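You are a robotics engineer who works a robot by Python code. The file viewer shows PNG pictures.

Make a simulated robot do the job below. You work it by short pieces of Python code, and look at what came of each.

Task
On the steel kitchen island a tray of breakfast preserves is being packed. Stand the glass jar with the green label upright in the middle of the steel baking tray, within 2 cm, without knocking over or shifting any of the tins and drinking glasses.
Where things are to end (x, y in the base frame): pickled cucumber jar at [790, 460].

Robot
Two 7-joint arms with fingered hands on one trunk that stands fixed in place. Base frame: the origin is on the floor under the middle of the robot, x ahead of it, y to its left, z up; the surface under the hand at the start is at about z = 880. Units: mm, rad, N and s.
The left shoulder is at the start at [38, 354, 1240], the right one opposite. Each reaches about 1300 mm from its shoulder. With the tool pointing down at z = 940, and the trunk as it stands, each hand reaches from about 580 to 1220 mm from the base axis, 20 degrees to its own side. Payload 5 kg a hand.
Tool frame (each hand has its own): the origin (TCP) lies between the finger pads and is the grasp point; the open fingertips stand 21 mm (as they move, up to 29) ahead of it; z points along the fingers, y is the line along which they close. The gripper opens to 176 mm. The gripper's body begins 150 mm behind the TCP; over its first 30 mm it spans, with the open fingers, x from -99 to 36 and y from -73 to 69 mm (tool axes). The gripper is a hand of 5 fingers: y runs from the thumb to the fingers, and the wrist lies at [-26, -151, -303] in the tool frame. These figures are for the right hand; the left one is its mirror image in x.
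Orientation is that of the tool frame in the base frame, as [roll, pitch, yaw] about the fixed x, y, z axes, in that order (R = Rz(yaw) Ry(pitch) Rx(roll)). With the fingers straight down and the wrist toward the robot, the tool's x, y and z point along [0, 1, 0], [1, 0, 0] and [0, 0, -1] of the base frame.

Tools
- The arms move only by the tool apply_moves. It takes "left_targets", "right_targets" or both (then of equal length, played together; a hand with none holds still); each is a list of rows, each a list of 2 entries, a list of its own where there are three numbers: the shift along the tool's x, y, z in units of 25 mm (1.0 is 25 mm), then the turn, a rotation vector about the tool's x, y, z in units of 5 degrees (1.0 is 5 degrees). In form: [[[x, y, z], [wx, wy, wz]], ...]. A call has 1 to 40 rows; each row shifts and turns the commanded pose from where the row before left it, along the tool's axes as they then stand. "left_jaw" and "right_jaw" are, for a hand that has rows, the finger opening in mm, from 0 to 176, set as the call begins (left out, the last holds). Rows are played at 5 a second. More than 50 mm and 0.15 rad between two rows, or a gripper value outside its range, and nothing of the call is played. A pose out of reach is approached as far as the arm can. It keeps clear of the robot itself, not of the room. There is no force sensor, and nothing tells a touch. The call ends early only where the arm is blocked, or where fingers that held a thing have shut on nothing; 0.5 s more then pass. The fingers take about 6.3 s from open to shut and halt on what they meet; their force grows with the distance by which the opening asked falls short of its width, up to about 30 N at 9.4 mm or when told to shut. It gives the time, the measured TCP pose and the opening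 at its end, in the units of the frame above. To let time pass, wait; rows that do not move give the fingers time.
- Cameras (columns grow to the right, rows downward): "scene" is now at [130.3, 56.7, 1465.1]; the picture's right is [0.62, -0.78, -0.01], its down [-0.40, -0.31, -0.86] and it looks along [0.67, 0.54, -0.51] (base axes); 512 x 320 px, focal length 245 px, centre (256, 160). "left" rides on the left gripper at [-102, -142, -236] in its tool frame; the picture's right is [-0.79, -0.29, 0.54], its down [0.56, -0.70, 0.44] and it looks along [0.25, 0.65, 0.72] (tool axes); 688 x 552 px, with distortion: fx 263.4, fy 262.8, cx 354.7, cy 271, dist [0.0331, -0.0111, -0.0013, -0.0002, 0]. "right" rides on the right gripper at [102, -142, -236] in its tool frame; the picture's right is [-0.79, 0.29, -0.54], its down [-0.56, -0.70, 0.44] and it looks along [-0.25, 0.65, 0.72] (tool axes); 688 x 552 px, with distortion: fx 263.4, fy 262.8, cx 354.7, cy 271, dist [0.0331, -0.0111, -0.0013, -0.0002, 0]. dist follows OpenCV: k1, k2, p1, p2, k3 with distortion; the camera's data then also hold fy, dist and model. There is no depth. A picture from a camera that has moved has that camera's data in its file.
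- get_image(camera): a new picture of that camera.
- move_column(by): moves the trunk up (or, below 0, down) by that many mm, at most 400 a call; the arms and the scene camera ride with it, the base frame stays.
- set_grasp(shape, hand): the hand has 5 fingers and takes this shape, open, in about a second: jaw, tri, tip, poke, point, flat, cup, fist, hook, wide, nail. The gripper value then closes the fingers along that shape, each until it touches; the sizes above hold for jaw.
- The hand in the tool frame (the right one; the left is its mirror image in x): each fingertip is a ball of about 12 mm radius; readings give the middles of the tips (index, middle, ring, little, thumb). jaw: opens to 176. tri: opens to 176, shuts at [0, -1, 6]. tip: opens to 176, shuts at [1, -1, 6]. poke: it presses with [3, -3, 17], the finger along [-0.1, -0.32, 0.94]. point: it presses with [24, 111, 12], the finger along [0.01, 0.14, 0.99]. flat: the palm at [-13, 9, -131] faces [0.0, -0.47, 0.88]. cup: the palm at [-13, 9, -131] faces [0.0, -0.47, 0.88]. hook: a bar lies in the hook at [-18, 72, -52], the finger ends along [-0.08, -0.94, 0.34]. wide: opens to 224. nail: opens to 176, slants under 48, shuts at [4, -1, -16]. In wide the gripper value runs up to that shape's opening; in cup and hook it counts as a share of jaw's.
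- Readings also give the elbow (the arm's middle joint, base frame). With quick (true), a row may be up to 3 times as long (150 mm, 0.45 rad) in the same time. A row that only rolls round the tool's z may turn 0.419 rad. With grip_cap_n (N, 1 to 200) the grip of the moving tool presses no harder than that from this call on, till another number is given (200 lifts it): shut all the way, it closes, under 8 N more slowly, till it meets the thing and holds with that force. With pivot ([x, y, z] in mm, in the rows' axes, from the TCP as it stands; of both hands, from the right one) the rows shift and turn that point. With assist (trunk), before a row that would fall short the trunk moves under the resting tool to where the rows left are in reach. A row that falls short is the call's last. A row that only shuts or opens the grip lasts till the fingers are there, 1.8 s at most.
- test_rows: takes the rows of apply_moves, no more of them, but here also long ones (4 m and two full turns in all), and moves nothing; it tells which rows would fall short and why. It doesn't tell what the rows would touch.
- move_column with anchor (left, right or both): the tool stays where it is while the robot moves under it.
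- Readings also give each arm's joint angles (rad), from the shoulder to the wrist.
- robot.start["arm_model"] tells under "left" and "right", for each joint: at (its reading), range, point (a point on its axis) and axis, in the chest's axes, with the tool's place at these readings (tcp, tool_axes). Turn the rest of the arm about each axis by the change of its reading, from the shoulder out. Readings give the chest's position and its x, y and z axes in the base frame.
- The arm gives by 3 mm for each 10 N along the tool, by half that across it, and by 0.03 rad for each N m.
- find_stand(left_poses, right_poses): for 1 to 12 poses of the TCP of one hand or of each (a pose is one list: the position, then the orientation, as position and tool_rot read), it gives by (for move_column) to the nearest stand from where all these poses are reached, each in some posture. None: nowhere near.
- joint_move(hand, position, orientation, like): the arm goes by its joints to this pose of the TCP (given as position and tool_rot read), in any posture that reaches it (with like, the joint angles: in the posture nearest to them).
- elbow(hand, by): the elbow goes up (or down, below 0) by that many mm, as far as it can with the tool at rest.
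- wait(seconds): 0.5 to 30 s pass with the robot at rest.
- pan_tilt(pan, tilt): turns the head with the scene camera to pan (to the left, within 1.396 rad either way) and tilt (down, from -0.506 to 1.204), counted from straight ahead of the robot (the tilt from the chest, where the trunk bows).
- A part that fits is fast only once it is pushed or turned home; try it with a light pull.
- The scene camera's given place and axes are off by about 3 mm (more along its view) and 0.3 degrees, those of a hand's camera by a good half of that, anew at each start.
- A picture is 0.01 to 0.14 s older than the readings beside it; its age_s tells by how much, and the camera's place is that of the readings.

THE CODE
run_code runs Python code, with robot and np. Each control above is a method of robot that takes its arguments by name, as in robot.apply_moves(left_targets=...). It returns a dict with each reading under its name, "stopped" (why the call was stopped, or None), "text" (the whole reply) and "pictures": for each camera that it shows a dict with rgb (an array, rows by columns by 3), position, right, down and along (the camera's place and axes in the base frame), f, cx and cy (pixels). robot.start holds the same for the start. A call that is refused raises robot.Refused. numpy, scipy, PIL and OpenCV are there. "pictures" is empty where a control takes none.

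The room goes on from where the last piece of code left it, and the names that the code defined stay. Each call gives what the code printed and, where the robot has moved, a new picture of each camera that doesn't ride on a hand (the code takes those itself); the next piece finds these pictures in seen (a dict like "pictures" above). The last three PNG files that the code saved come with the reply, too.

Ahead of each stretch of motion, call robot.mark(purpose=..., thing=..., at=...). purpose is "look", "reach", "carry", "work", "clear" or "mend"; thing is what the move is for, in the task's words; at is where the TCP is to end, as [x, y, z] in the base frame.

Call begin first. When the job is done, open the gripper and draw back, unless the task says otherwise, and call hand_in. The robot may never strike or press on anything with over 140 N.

Request:
begin()

```text
The code runs in /workdir/runs/start0.
t: 0.0
left_position: [655.8, 599.9, 1107.8]
left_tool_rot: [-3.141, -0.004, 1.572]
left_width: 175.4
left_shape: jaw
left_fingertips: [[-11.0, 100.3, 5.6], [19.3, 99.6, 7.0], [48.0, 101.7, 0.2], [74.6, 98.1, -32.2], [0.2, -101.3, 4.3]]
left_joint angles: [0.763, 1.047, 0.017, 2.075, 1.122, -1.861, 0.44]
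left_elbow: [226.2, 786.5, 1072.9]
right_position: [763.3, -42.8, 1167.5]
right_tool_rot: [-3.141, -0.001, 1.57]
right_width: 175.8
right_shape: jaw
right_fingertips: [[10.7, 100.2, 5.7], [-19.3, 100.2, 7.2], [-47.6, 101.1, 0.0], [-75.2, 98.3, -31.6], [-0.5, -101.1, 3.0]]
right_joint angles: [1.511, 0.213, -0.897, 1.766, 0.805, -2.039, 1.087]
right_elbow: [532.2, -430.1, 1197.9]
trunk travel left (down, up): [-400.0, 401.0]
chest position: [35.7, 0.4, 1241.4]
chest axes: [[0.9964, -0.0003, -0.0847], [0.0003, 1.0, -0.0002], [0.0847, 0.0001, 0.9964]]
head pan, tilt: [0.674, 0.518]
at 0 s; pictures: scene
```

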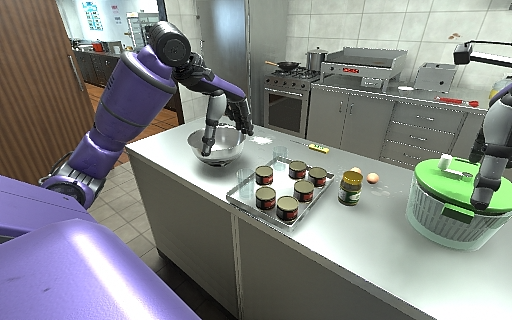

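```python
from PIL import Image
import cv2
print(robot.start.keys())
print(robot.start['arm_model'])
P={}
for c in ['scene','left','right']:
    r=robot.get_image(camera=c)
    p=r['pictures'][c]; P[c]=p
    print(c,{k:v for k,v in p.items() if k!='rgb'})
Image.fromarray(P['scene']['rgb']).crop((200,120,420,250)).resize((1320,780),Image.BICUBIC).save('s.png')
Image.fromarray(P['left']['rgb']).resize((1376,1104),Image.BICUBIC).save('l.png')
Image.fromarray(P['right']['rgb']).resize((1376,1104),Image.BICUBIC).save('r.png')
```

```text
dict_keys(['stopped', 'text', 't', 'left_position', 'left_tool_rot', 'left_width', 'left_shape', 'left_fingertips', 'left_joint angles', 'left_elbow', 'right_position', 'right_tool_rot', 'right_width', 'right_shape', 'right_fingertips', 'right_joint angles', 'right_elbow', 'trunk travel left (down, up)', 'chest position', 'chest axes', 'head pan, tilt', 'pictures', 'arm_model'])
{'left': {'at': [0.76219, 1.0465, 0.01763, 2.0752, 1.12172, -1.86, 0.44], 'range': [[-1.15192, 2.96706], [-0.40143, 2.56563], [-2.56563, 2.56563], [0.03491, 2.51327], [-2.86234, 2.86234], [-2.00713, 2.00713], [-3.00197, 3.00197]], 'point': [[2.1, 268.2, -0.6], [2.1, 353.9, -0.5], [54.6, 483.6, -54.0], [203.1, 786.4, -152.6], [292.5, 753.9, -34.1], [432.1, 625.1, 215.1], [469.3, 625.2, 174.6]], 'axis': [[0.0, -1.0, -0.0002], [0.7133, -0.0001, 0.7009], [-0.3509, -0.8657, 0.357], [0.6192, -0.5005, -0.6051], [-0.4454, 0.4108, -0.7955], [-0.3139, -0.9038, -0.291], [-0.6767, -0.0021, 0.7363]], 'slides': [False, False, False, False, False, False, False], 'tcp': [611.5, 599.7, -71.5], 'tool_axes': [[0.0003, 1.0, 0.0031], [0.9953, -0.0006, 0.0973], [0.0973, 0.0031, -0.9953]]}, 'right': {'at': [1.51093, 0.21223, -0.89762, 1.76575, 0.80407, -2.03872, 1.08769], 'range': [[-1.15192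, 2.96706], [-0.40143, 2.56563], [-2.56563, 2.56563], [0.03491, 2.51327], [-2.86234, 2.86234], [-2.00713, 2.00713], [-3.00197, 3.00197]], 'point': [[2.1, -268.6, -0.6], [2.1, -354.3, -0.7], [148.4, -385.9, -7.3], [496.7, -431.4, -0.2], [533.3, -316.9, 92.9], [533.2, -69.2, 284.7], [570.5, -69.3, 244.3]], 'axis': [[0.0, -1.0, -0.0002], [-0.0454, 0.0001, -0.999], [0.9766, -0.2106, -0.0444], [-0.0957, -0.6096, 0.7869], [-0.0001, 0.7906, 0.6124], [0.6505, -0.4651, 0.6005], [0.6779, -0.0009, -0.7352]], 'slides': [False, False, False, False, False, False, False], 'tcp': [713.2, -43.3, -1.5], 'tool_axes': [[0.001, 1.0, -0.0004], [0.9951, -0.001, 0.099], [0.099, -0.0005, -0.9951]]}}
scene {'position': array([ 130.3,   56.7, 1465.1]), 'right': array([ 0.6239, -0.7814, -0.0089]), 'down': array([-0.4002, -0.3097, -0.8625]), 'along': array([ 0.6712,  0.5417, -0.506 ]), 'f': 244.7, 'cx': 256.0, 'cy': 160.0, 'age_s': 0.075}
left {'position': array([ 514. ,  497.3, 1343.4]), 'right': array([-0.2879, -0.7896, -0.5419]), 'down': array([-0.702 ,  0.5589, -0.4413]), 'along': array([ 0.6513,  0.2534, -0.7153]), 'f': 263.4, 'cx': 354.7, 'cy': 271.0, 'fy': 262.8, 'dist': array([ 0.0331, -0.0111, -0.0013, -0.0002,  0.    ]), 'model': 'radial', 'age_s': 0.071}
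right {'position': array([ 621.5,   61.1, 1404.9]), 'right': array([ 0.2859, -0.7904,  0.5419]), 'down': array([-0.7031, -0.5572, -0.4418]), 'along': array([ 0.6512, -0.2547, -0.715 ]), 'f': 263.4, 'cx': 354.7, 'cy': 271.0, 'fy': 262.8, 'dist': array([ 0.0331, -0.0111, -0.0013, -0.0002,  0.    ]), 'model': 'radial', 'age_s': 0.09}
at 0 s; pictures: s.png, l.png, r.png
```

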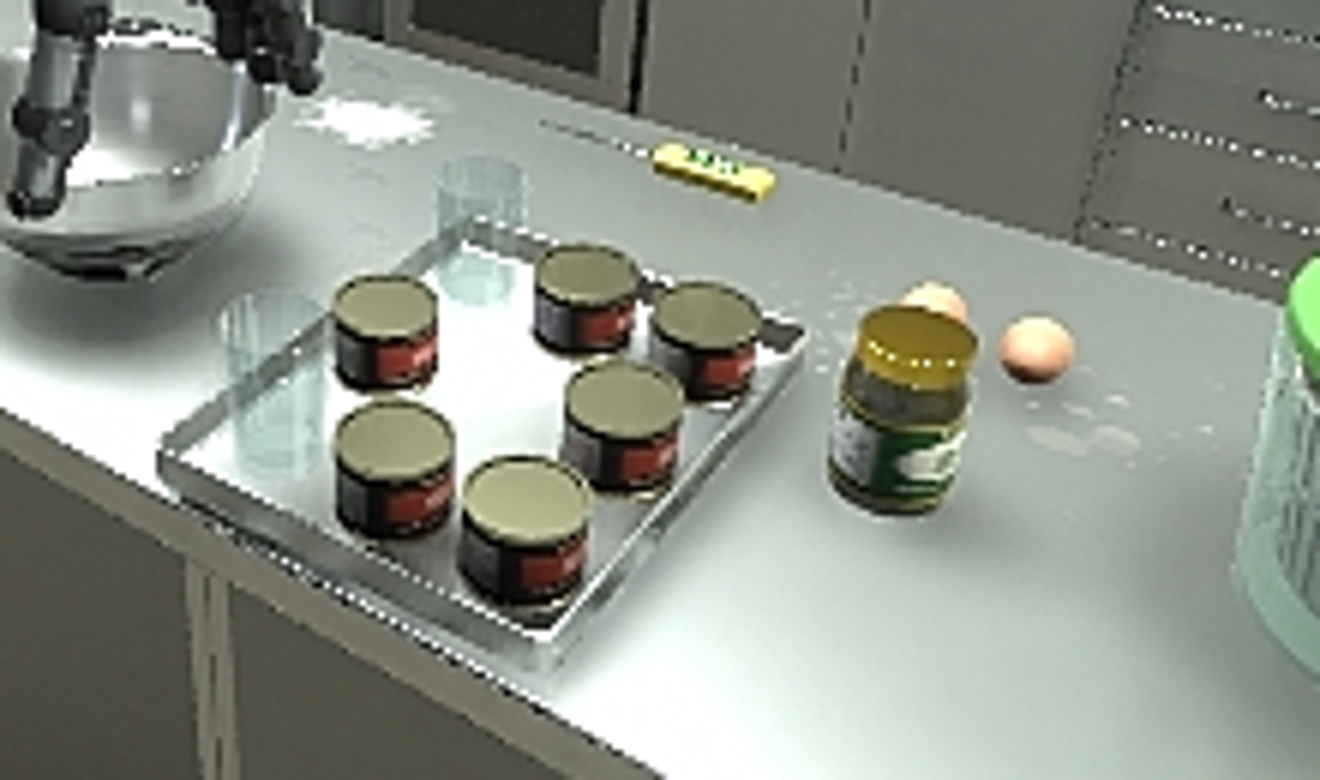

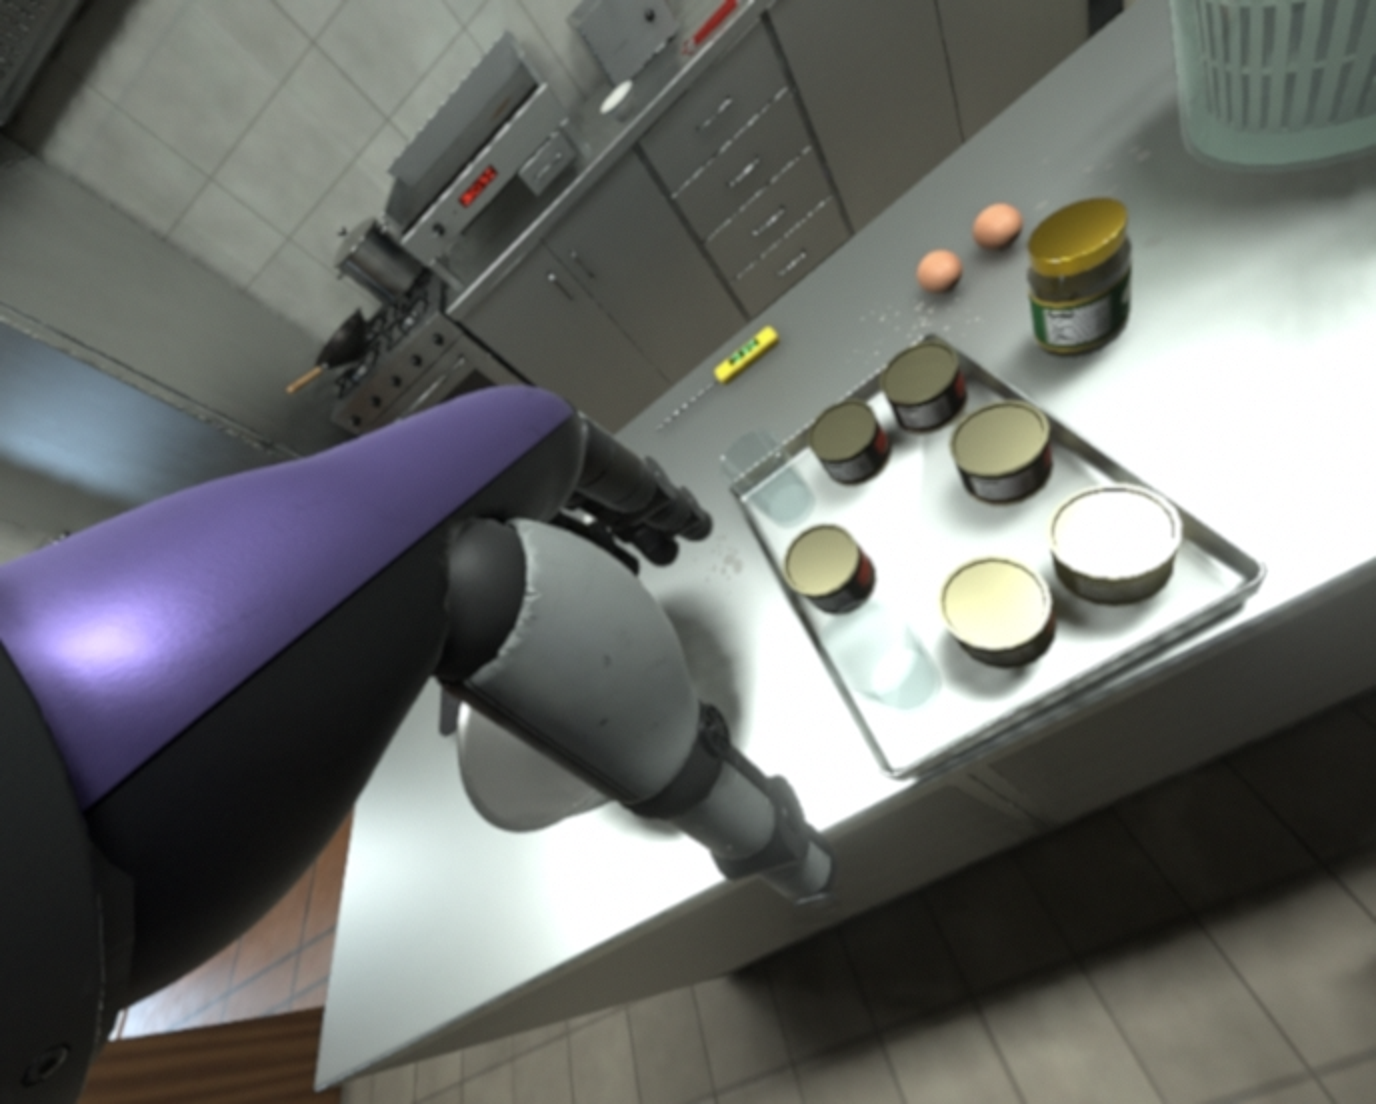

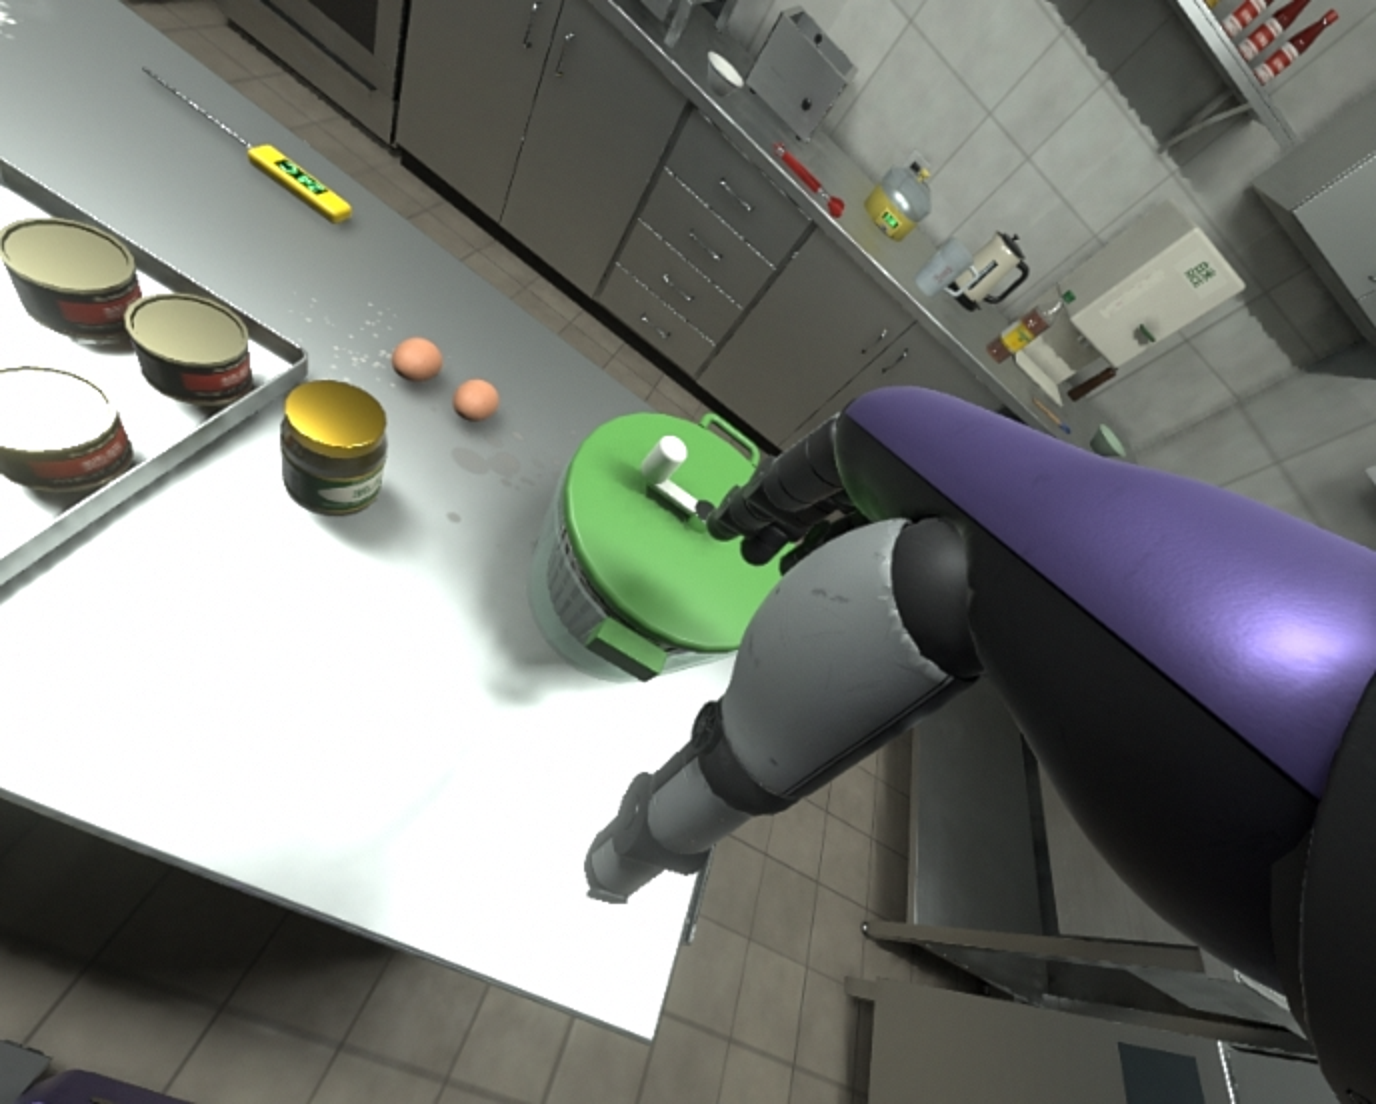

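```python
def ray(p,u,v):
    if 'dist' in p:
        K=np.array([[p['f'],0,p['cx']],[0,p['fy'],p['cy']],[0,0,1]])
        x,y=cv2.undistortPoints(np.array([[[u,v]]],float),K,np.array(p['dist']))[0,0]
    else:
        x=(u-p['cx'])/p['f']; y=(v-p['cy'])/p['f']
    d=x*np.array(p['right'])+y*np.array(p['down'])+np.array(p['along'])
    return np.array(p['position'],float),d/np.linalg.norm(d)
def proj(p,X):
    X=np.atleast_2d(X)-np.array(p['position'])
    c=np.stack([X@p['right'],X@p['down'],X@p['along']],1)
    if 'dist' in p:
        K=np.array([[p['f'],0,p['cx']],[0,p['fy'],p['cy']],[0,0,1]])
        return cv2.projectPoints(c,np.zeros(3),np.zeros(3),K,np.array(p['dist']))[0][:,0]
    return np.stack([c[:,0]/c[:,2]*p['f']+p['cx'],c[:,1]/c[:,2]*p['f']+p['cy']],1)
def tri(rs):
    A=np.zeros((3,3));b=np.zeros(3)
    for o,d in rs:
        M=np.eye(3)-np.outer(d,d);A+=M;b+=M@o
    X=np.linalg.solve(A,b)
    return X.round(1),[round(float(np.linalg.norm(np.cross(X-o,d))),1) for o,d in rs]
def onz(r,z):
    o,d=r; return (o+d*(z-o[2])/d[2]).round(1)
S=lambda u,v: ray(P['scene'],200+u/6-.5,120+v/6-.5)
L=lambda u,v: ray(P['left'],u/2-.5,v/2-.5)
R=lambda u,v: ray(P['right'],u/2-.5,v/2-.5)
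print('lid',tri([S(918,335),L(1078,229),R(335,413)]))
print('egg',tri([S(1037,349),L(997,226),R(476,400)]))
print('tinA',tri([S(706,312),L(921,374),R(187,329)]))
print('tinB',tri([S(587,273),L(843,430),R(68,257)]))
print('tinC',tri([S(624,396),L(1001,438),R(40,410)]))
print('tinD',tri([S(526,499),L(1116,533)]))
print('tinE',tri([S(395,439),L(996,603)]))
print('tinF',tri([S(385,306),L(824,562)]))
print('corner1',tri([S(804,328),L(932,337),R(305,353)]))
print('corner2',tri([S(545,640),L(1265,570)]))
print('corner3',tri([S(160,452),L(893,775)]))
print('corner4',tri([S(467,220),L(731,487)]))
print('glass far top',tri([S(482,178),L(750,455)]))
print('glass far bot',tri([S(480,280),L(787,500)]))
print('glass near bot',tri([S(280,445),L(900,677)]))
Image.fromarray(P['left']['rgb']).crop((340,80,660,400)).resize((1280,1280),Image.BICUBIC).save('l.png')
Image.fromarray(P['right']['rgb']).crop((110,160,260,280)).resize((1200,960),Image.BICUBIC).save('r.png')
```

```text
lid (array([878.8, 238.8, 994. ]), [2.9, 0.2, 3.0])
egg (array([1048.6,  204.1,  906.3]), [3.0, 1.1, 2.7])
tinA (array([903.2, 376.1, 941.4]), [2.4, 1.4, 3.1])
tinB (array([902.9, 463.3, 939.2]), [2.2, 0.5, 2.1])
tinC (array([790.4, 372. , 940.7]), [1.2, 0.7, 1.8])
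tinD (array([675.9, 368.1, 937.8]), [0.4, 0.4])
tinE (array([674.1, 455.8, 938. ]), [0.3, 0.3])
tinF (array([784.8, 546.8, 936.8]), [0.4, 0.4])
corner1 (array([967.9, 332.8, 911.5]), [2.3, 2.3, 3.0])
corner2 (array([620.8, 318.9, 907.4]), [0.4, 0.4])
corner3 (array([612.7, 588.5, 902.2]), [0.2, 0.2])
corner4 (array([967.3, 602. , 903.3]), [2.2, 2.2])
glass far top (array([906.5, 551.2, 982.2]), [2.2, 2.2])
glass far bot (array([909.4, 552.5, 894. ]), [0.0, 0.0])
glass near bot (array([678.9, 548.1, 886.4]), [0.8, 0.8])
at 0 s; pictures: l.png, r.png
```

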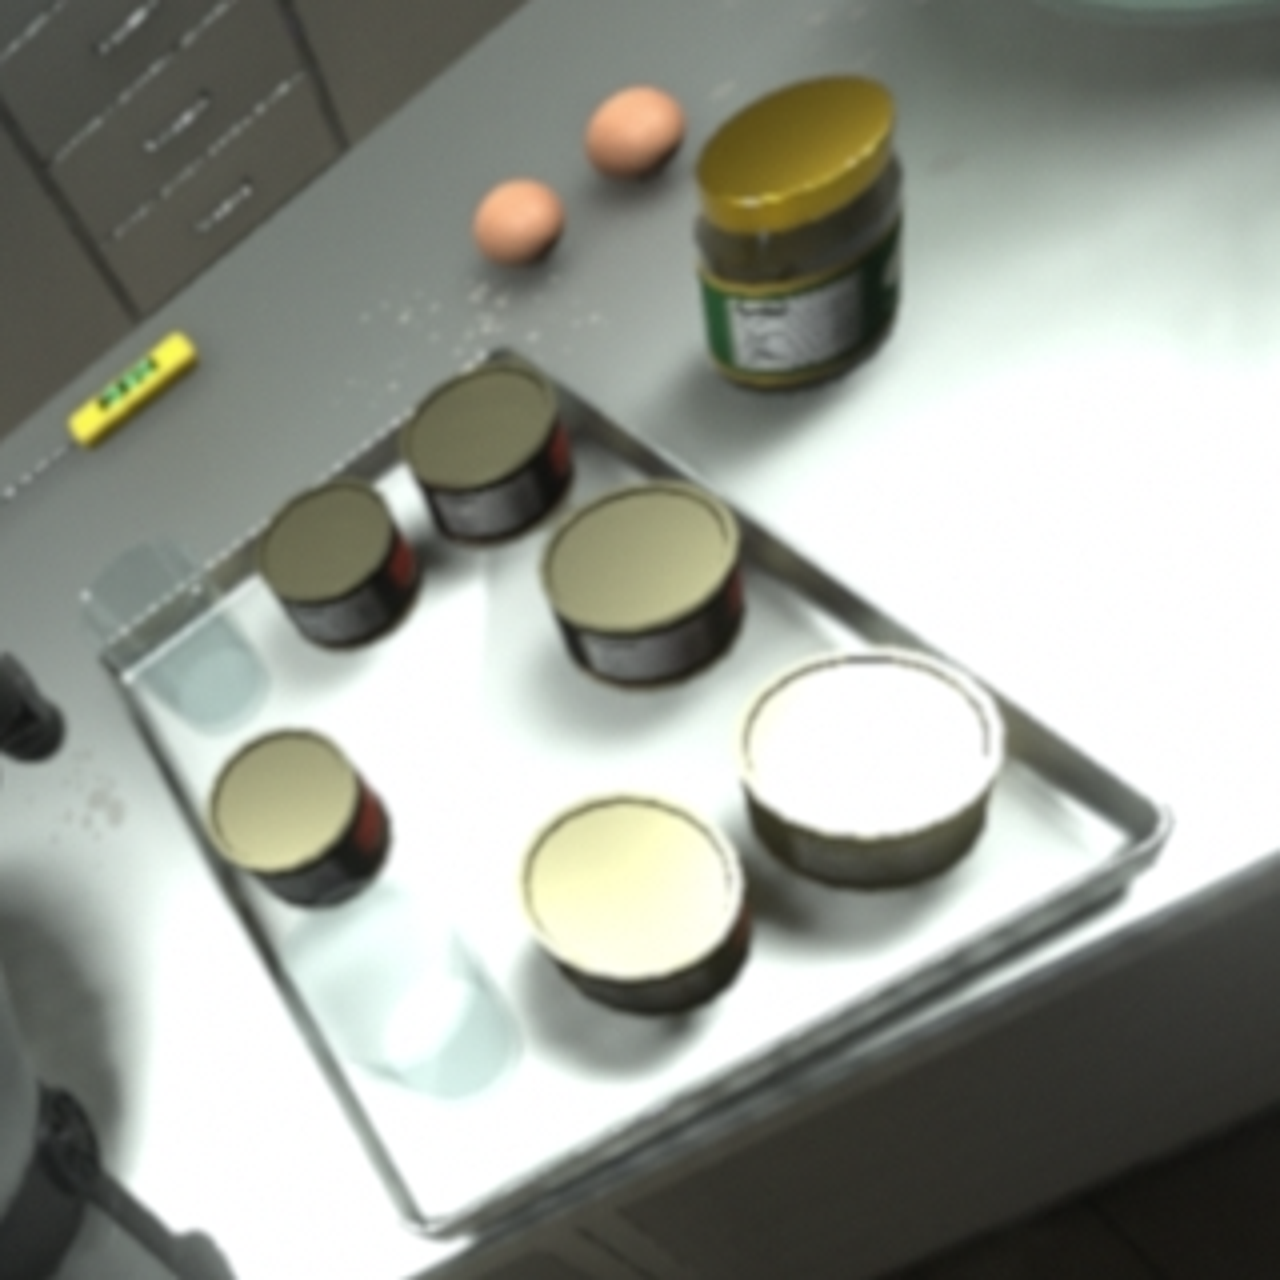

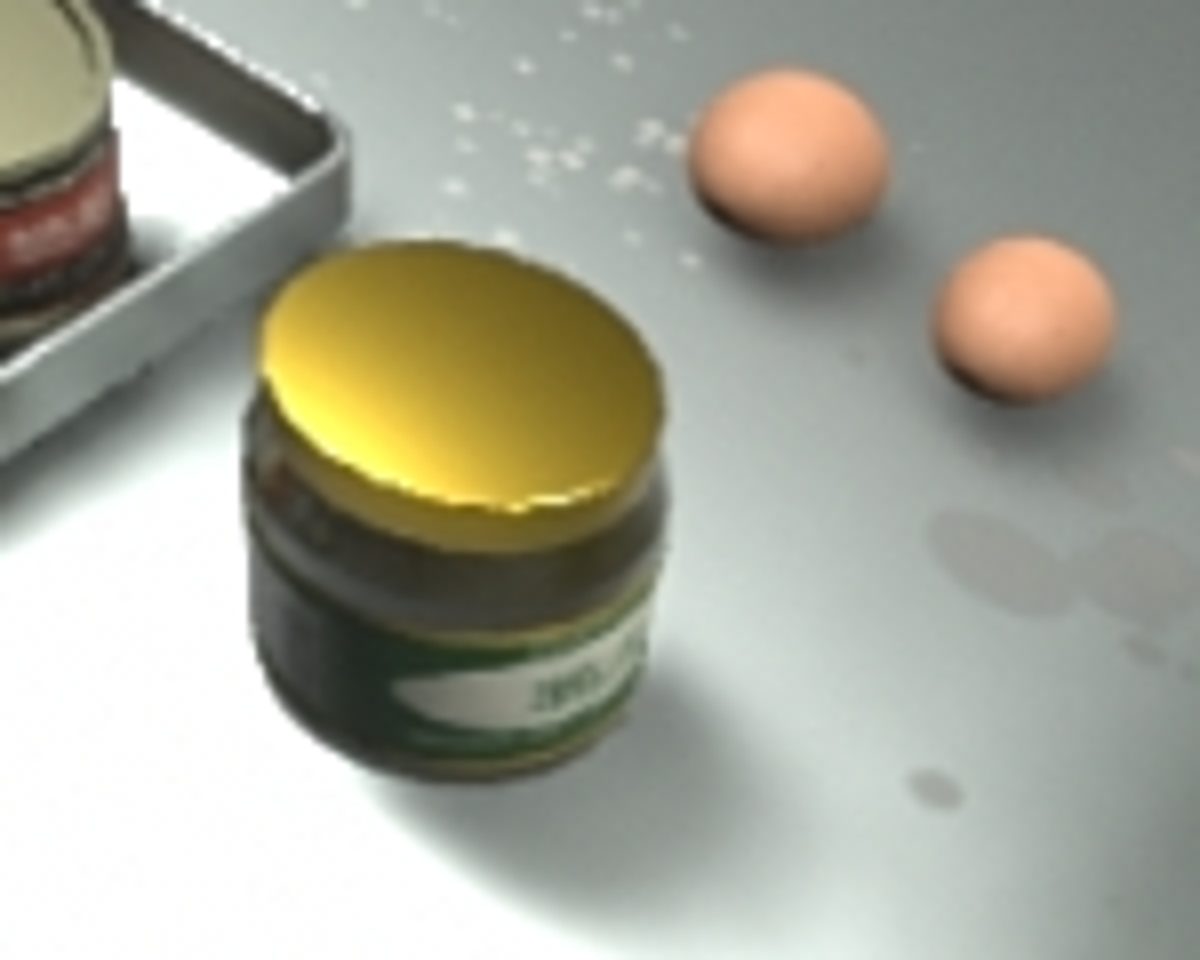

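```python
def circ(x,y,z,r,n=60):
    a=np.linspace(0,2*np.pi,n); return np.stack([x+r*np.cos(a),y+r*np.sin(a),np.full(n,z)],1)
def overlay(p,box,sc,curves,name,gamma=1):
    im=np.array(Image.fromarray(p['rgb']).crop(box).resize(((box[2]-box[0])*sc,(box[3]-box[1])*sc),Image.BICUBIC))
    if gamma!=1: im=(255*(im/255.)**gamma).astype(np.uint8)
    for C in curves:
        q=(proj(p,C)+.5-np.array(box[:2]))*sc
        for a in q: cv2.circle(im,(int(a[0]),int(a[1])),1,(255,0,255),-1)
    Image.fromarray(im).save(name)
cur=[circ(879,239,994,38),circ(879,239,885,42),circ(879,239,960,42)]
for x,y in [(903,376),(903,463),(790,372),(676,368),(674,456),(785,547)]:
    cur+=[circ(x,y,939,38)]
cur+=[circ(907,551,985,32),circ(907,551,884,28),circ(678,548,990,32),circ(678,548,884,28),circ(790,460,883,42)]
overlay(P['scene'],(200,120,420,250),6,cur,'s.png',1.5)
overlay(P['left'],(340,80,660,400),4,cur,'l.png',1.5)
overlay(P['right'],(0,90,260,280),5,cur,'r.png')
```

```text
at 0 s; pictures: s.png, l.png, r.png
```

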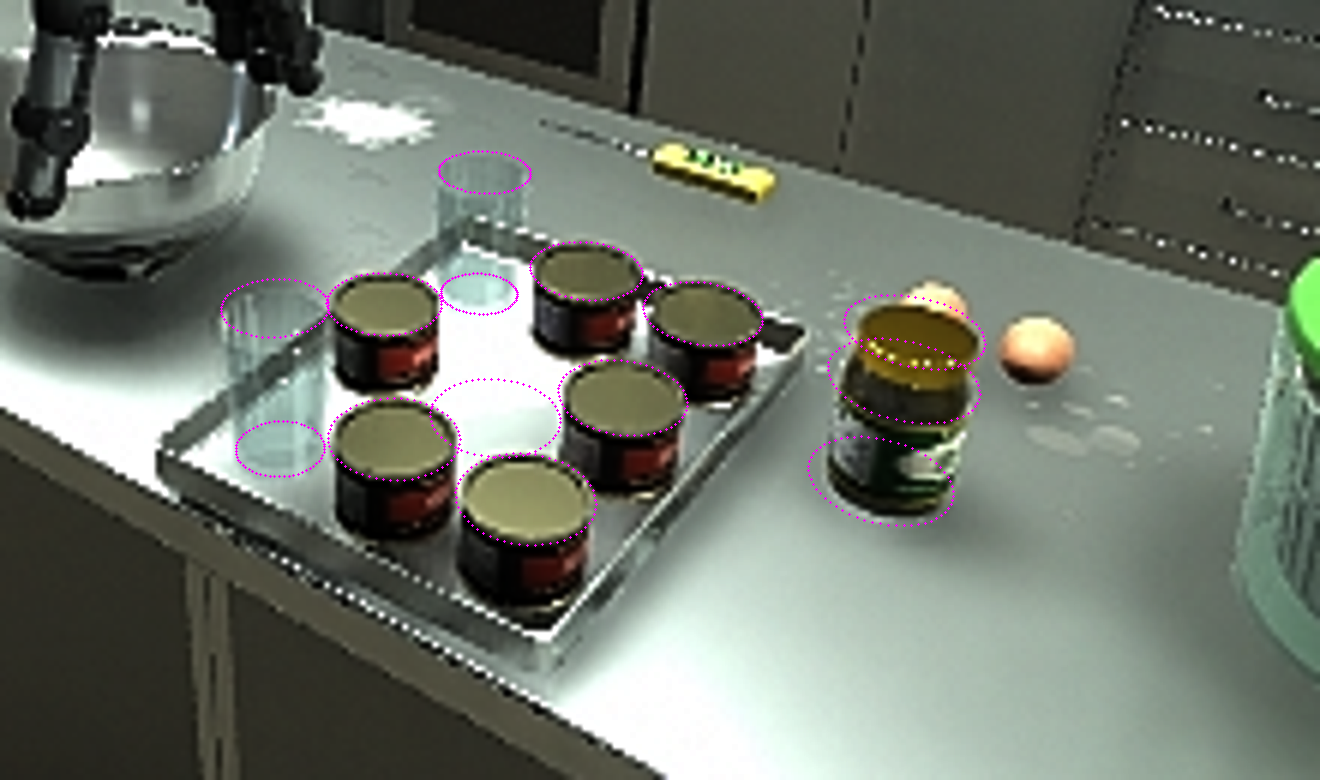

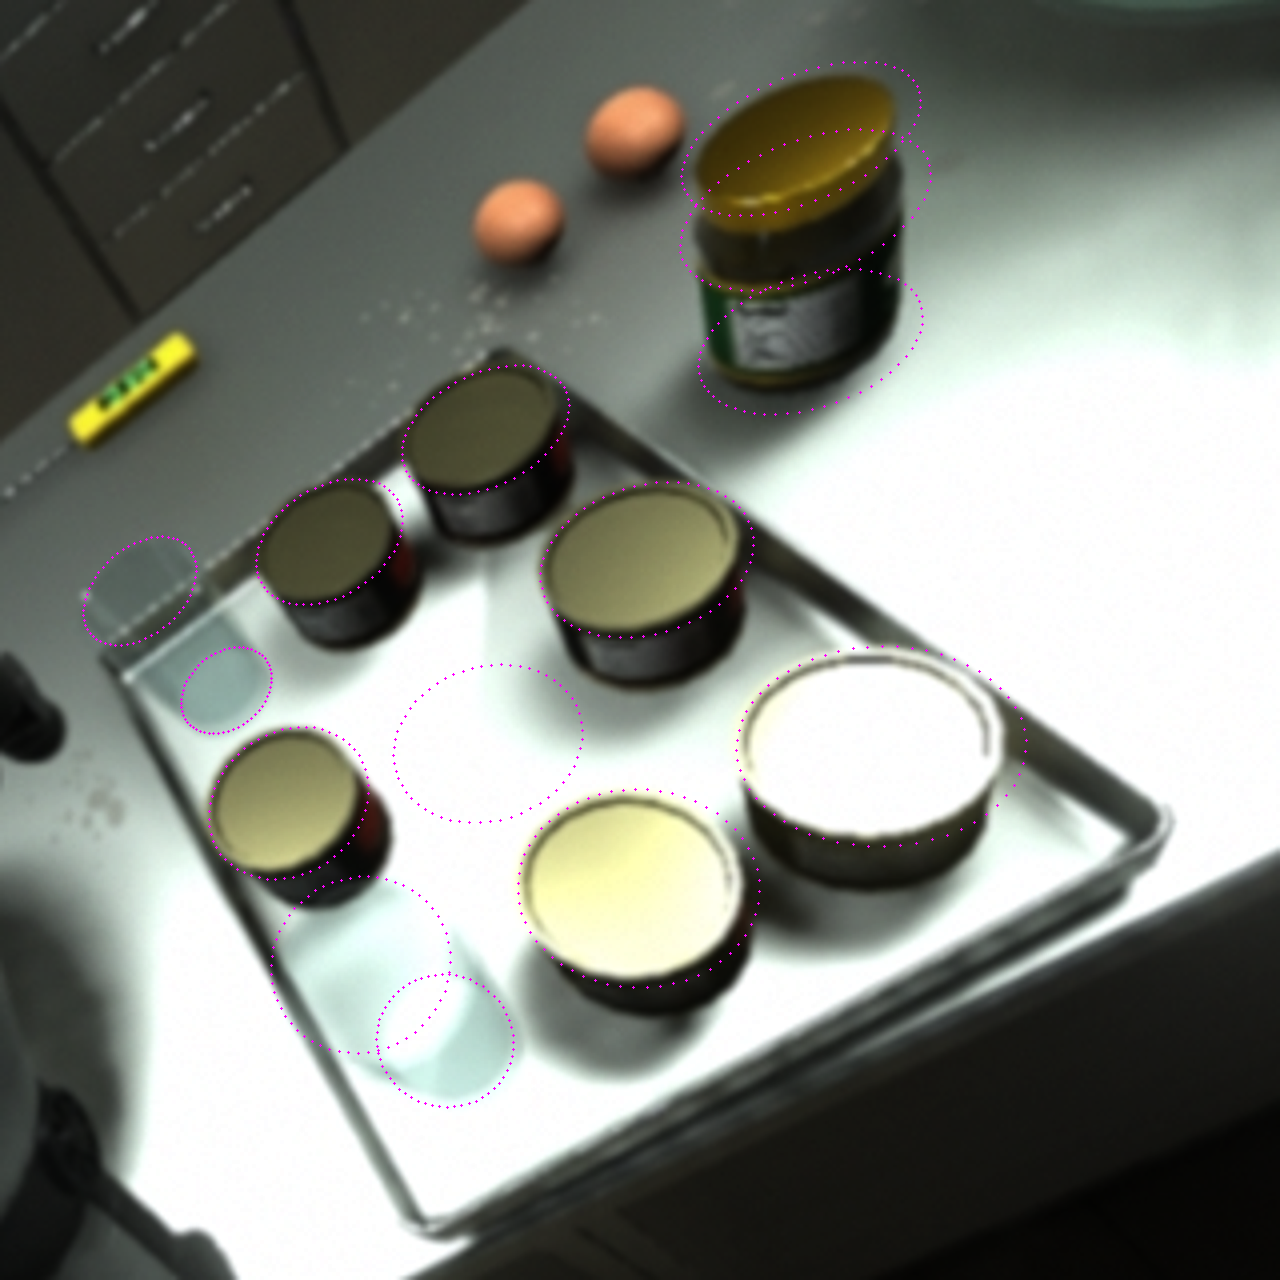

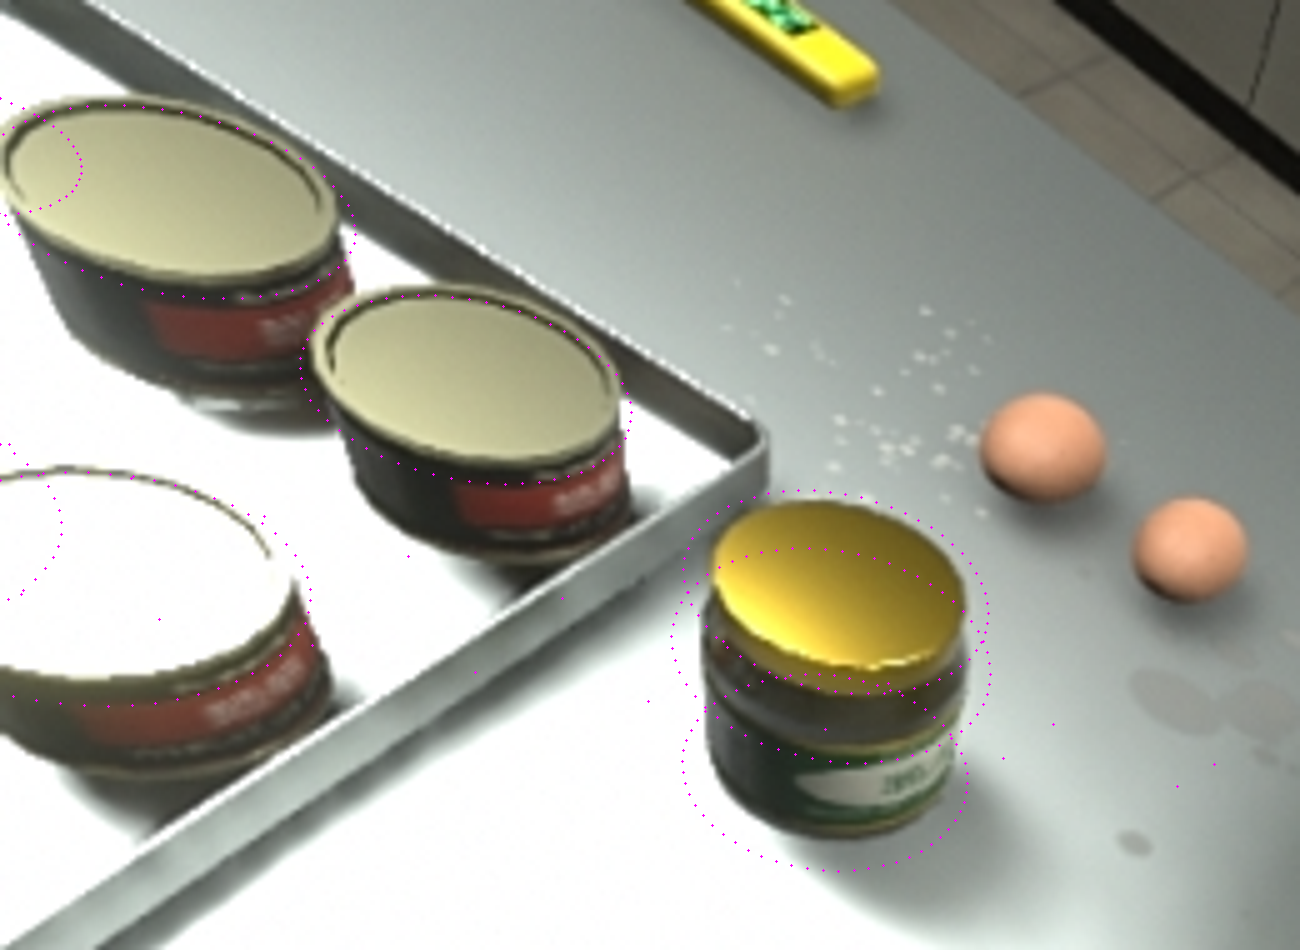

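```python
from scipy.spatial.transform import Rotation as Ro, Slerp
for off in (0,.5):
    print(off,tri([ray(P['scene'],200+918/6-off,120+335/6-off),ray(P['left'],340+795/4-off,80+140/4-off),ray(P['right'],110+462/8-off,160+374/8-off)]))
J=np.array([880,239.])
cur=[circ(*J,994,31.5),circ(*J,982,31.5),circ(*J,965,35.5),circ(*J,888,35.5)]
overlay(P['left'],(490,85,590,185),10,cur,'l.png',.8)
overlay(P['right'],(120,175,220,275),10,cur,'r.png',.8)
overlay(P['scene'],(325,160,380,215),18,cur,'s.png',.8)
def Rdown(yawdeg): return Ro.from_euler('xyz',[np.pi,0,np.pi/2+np.radians(yawdeg)])
def mkrows(p0,R0,poses):
    rows=[];p=np.array(p0,float);Rr=R0
    for q,Q in poses:
        rows.append([(Rr.inv().apply(np.array(q)-p)/25).tolist(),((Rr.inv()*Q).as_rotvec()/np.radians(5)).tolist()])
        p=np.array(q,float);Rr=Q
    return rows
def ease(n): 
    t=np.arange(1,n+1)/n; return t*t*(3-2*t)
cp=np.array(robot.start['left_position']);cR=Ro.from_euler('xyz',robot.start['left_tool_rot'])
RG=Rdown(-20)
pre=np.array([879,237,1055.])
sl=Slerp([0,1],Ro.concatenate([cR,RG]))
poses=[(np.r_[cp[:2]+(pre-cp)[:2]*s,cp[2]+(pre-cp)[2]*s**4],sl(s)) for s in ease(15)]
rows1=mkrows(cp,cR,poses)
t=robot.test_rows(left_targets=mkrows(cp,cR,poses+[([879,237,973],RG),([879,237,1065],RG),([790,458,1065],RG),([790,458,974],RG),([790,458,1120],RG)]))
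print(t['text'])
```

```text
0 (array([879.8, 237.8, 991.6]), [3.4, 0.4, 3.5])
0.5 (array([879.2, 238.9, 993.3]), [2.7, 0.2, 2.8])
every row is in reach
left fingertips at the last pose, as now bent (base frame): [[877.0, 413.0, 1115.0], [888.0, 441.0, 1114.0], [899.0, 468.0, 1121.0], [905.0, 495.0, 1153.0], [692.0, 493.0, 1117.0]]
at 0 s; pictures: scene, l.png, r.png, s.png
```

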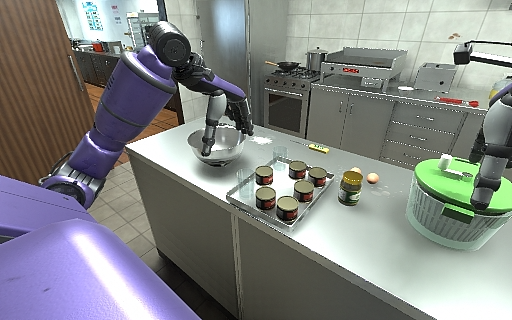

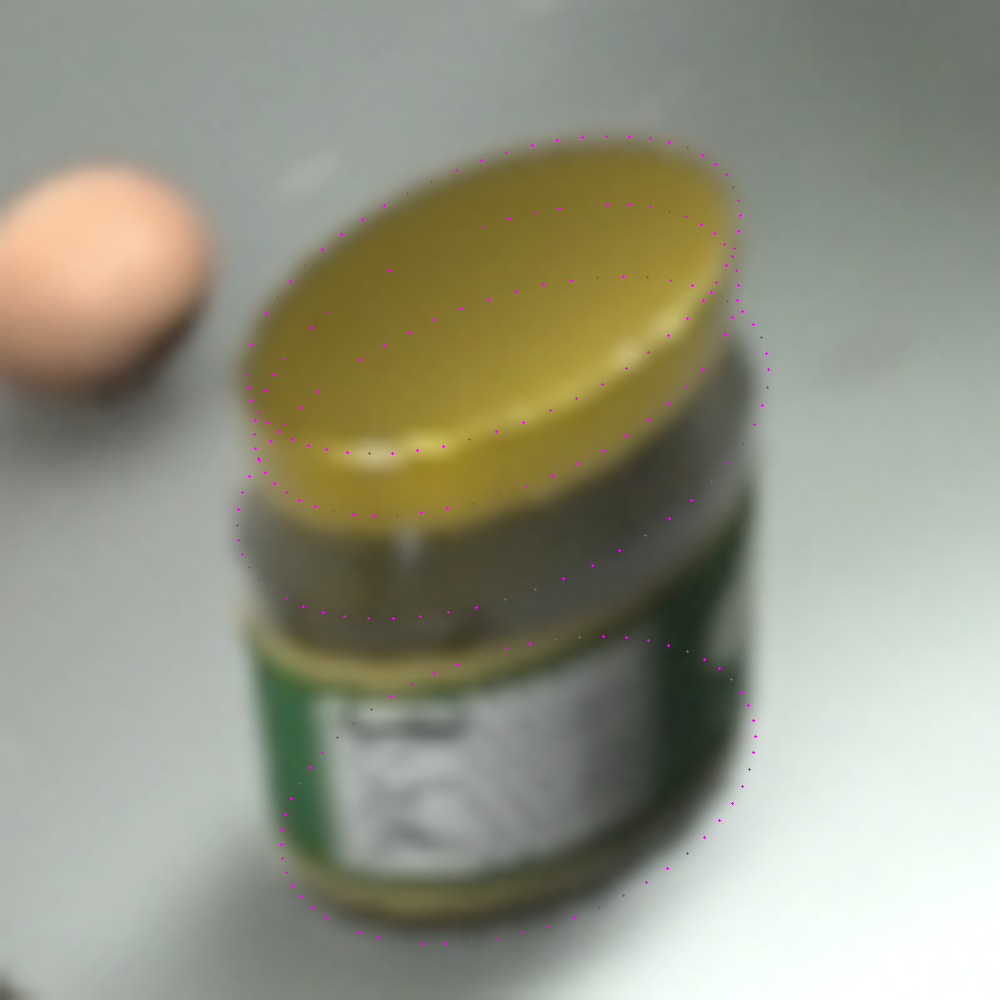

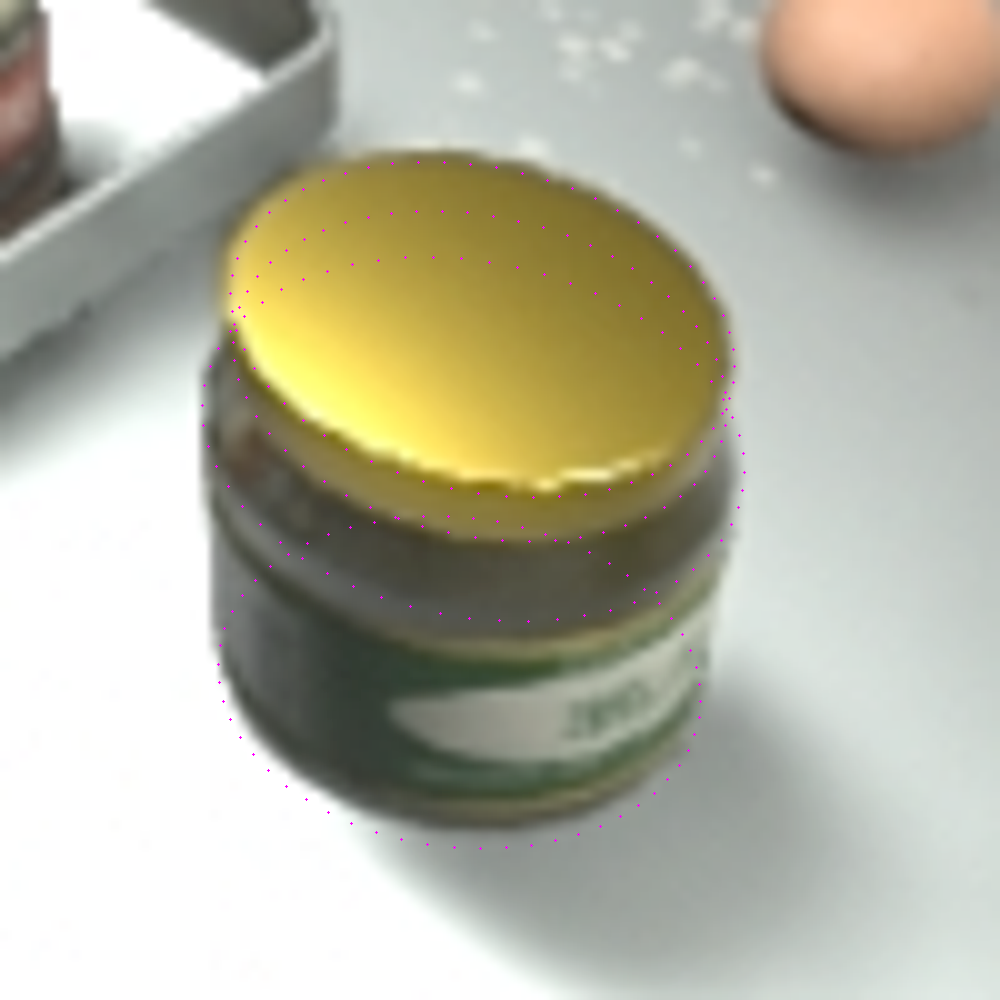

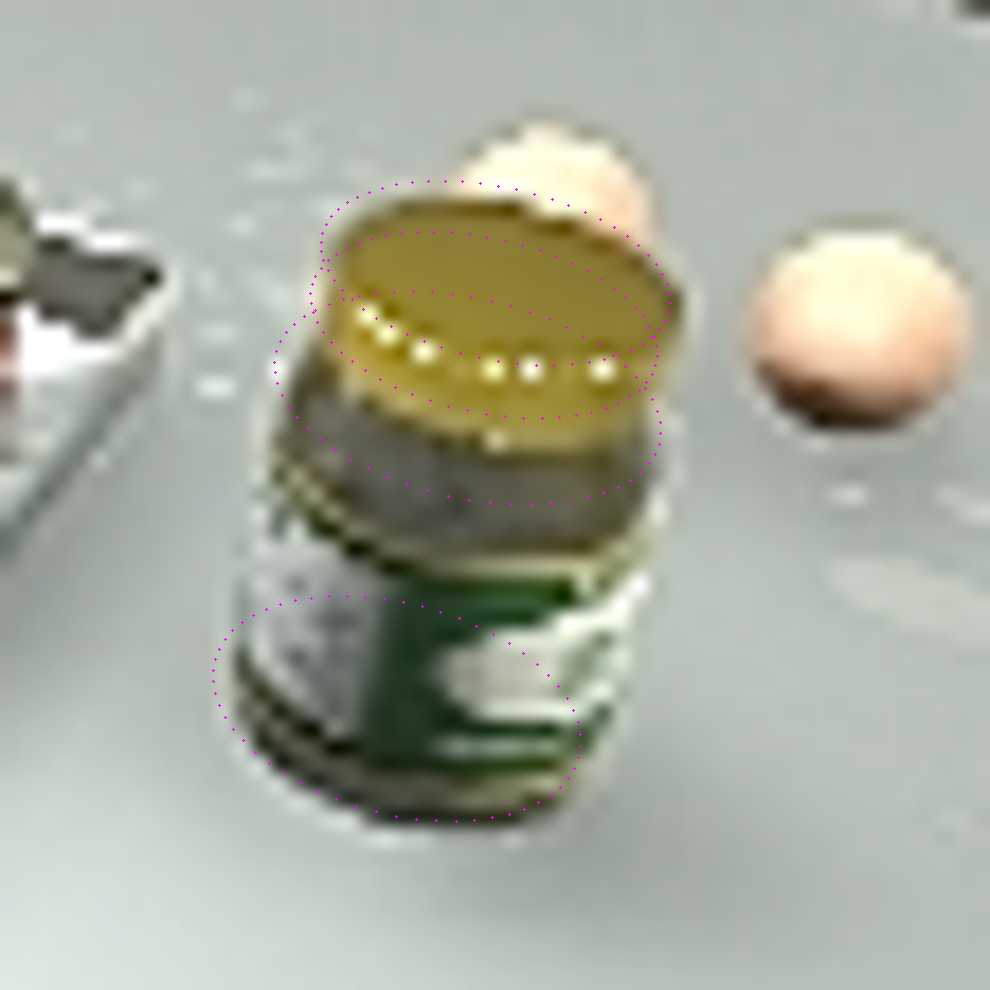

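```python
def show(r,h='left'):
    print('t',r['t'],'stopped',r['stopped'])
    for k in ['position','tool_rot','width','fingertips','joint angles','elbow']: print(k,r[h+'_'+k])
robot.mark(purpose='reach',thing='glass jar with the green label',at=[879,237,973])
r=robot.set_grasp(shape='tri',hand='left'); show(r)
r=robot.apply_moves(left_targets=rows1,left_jaw=108); show(r)
cp,cR=poses[-1]
P2={c:robot.get_image(camera=c)['pictures'][c] for c in ['left','right']}
overlay(P2['left'],(200,150,550,450),3,cur,'l.png',.8)
overlay(P2['right'],(0,0,400,350),3,cur,'r.png',.8)
```

```text
t 0.9 stopped None
position [655.5, 599.6, 1107.9]
tool_rot [-3.139, -0.006, 1.574]
width 173.9
fingertips [[-15.2, 99.2, 5.5], [15.1, 100.4, 7.1], [44.3, -13.3, -88.7], [63.5, -15.6, -98.5], [0.2, -101.3, 4.3]]
joint angles [0.766, 1.047, 0.012, 2.075, 1.121, -1.862, 0.443]
elbow [226.6, 783.4, 1072.7]
t 5.2 stopped None
position [874.8, 236.5, 1055.6]
tool_rot [-3.141, -0.002, 1.217]
width 107.5
fingertips [[-15.5, 65.8, 6.6], [16.4, 67.2, 6.4], [44.4, -13.3, -96.1], [62.6, -14.1, -108.3], [-0.9, -67.4, 5.8]]
joint angles [1.243, 0.501, -0.684, 1.669, 0.885, -1.656, 0.396]
elbow [463.7, 573.3, 1092.0]
at 5 s; pictures: scene, l.png, r.png
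```

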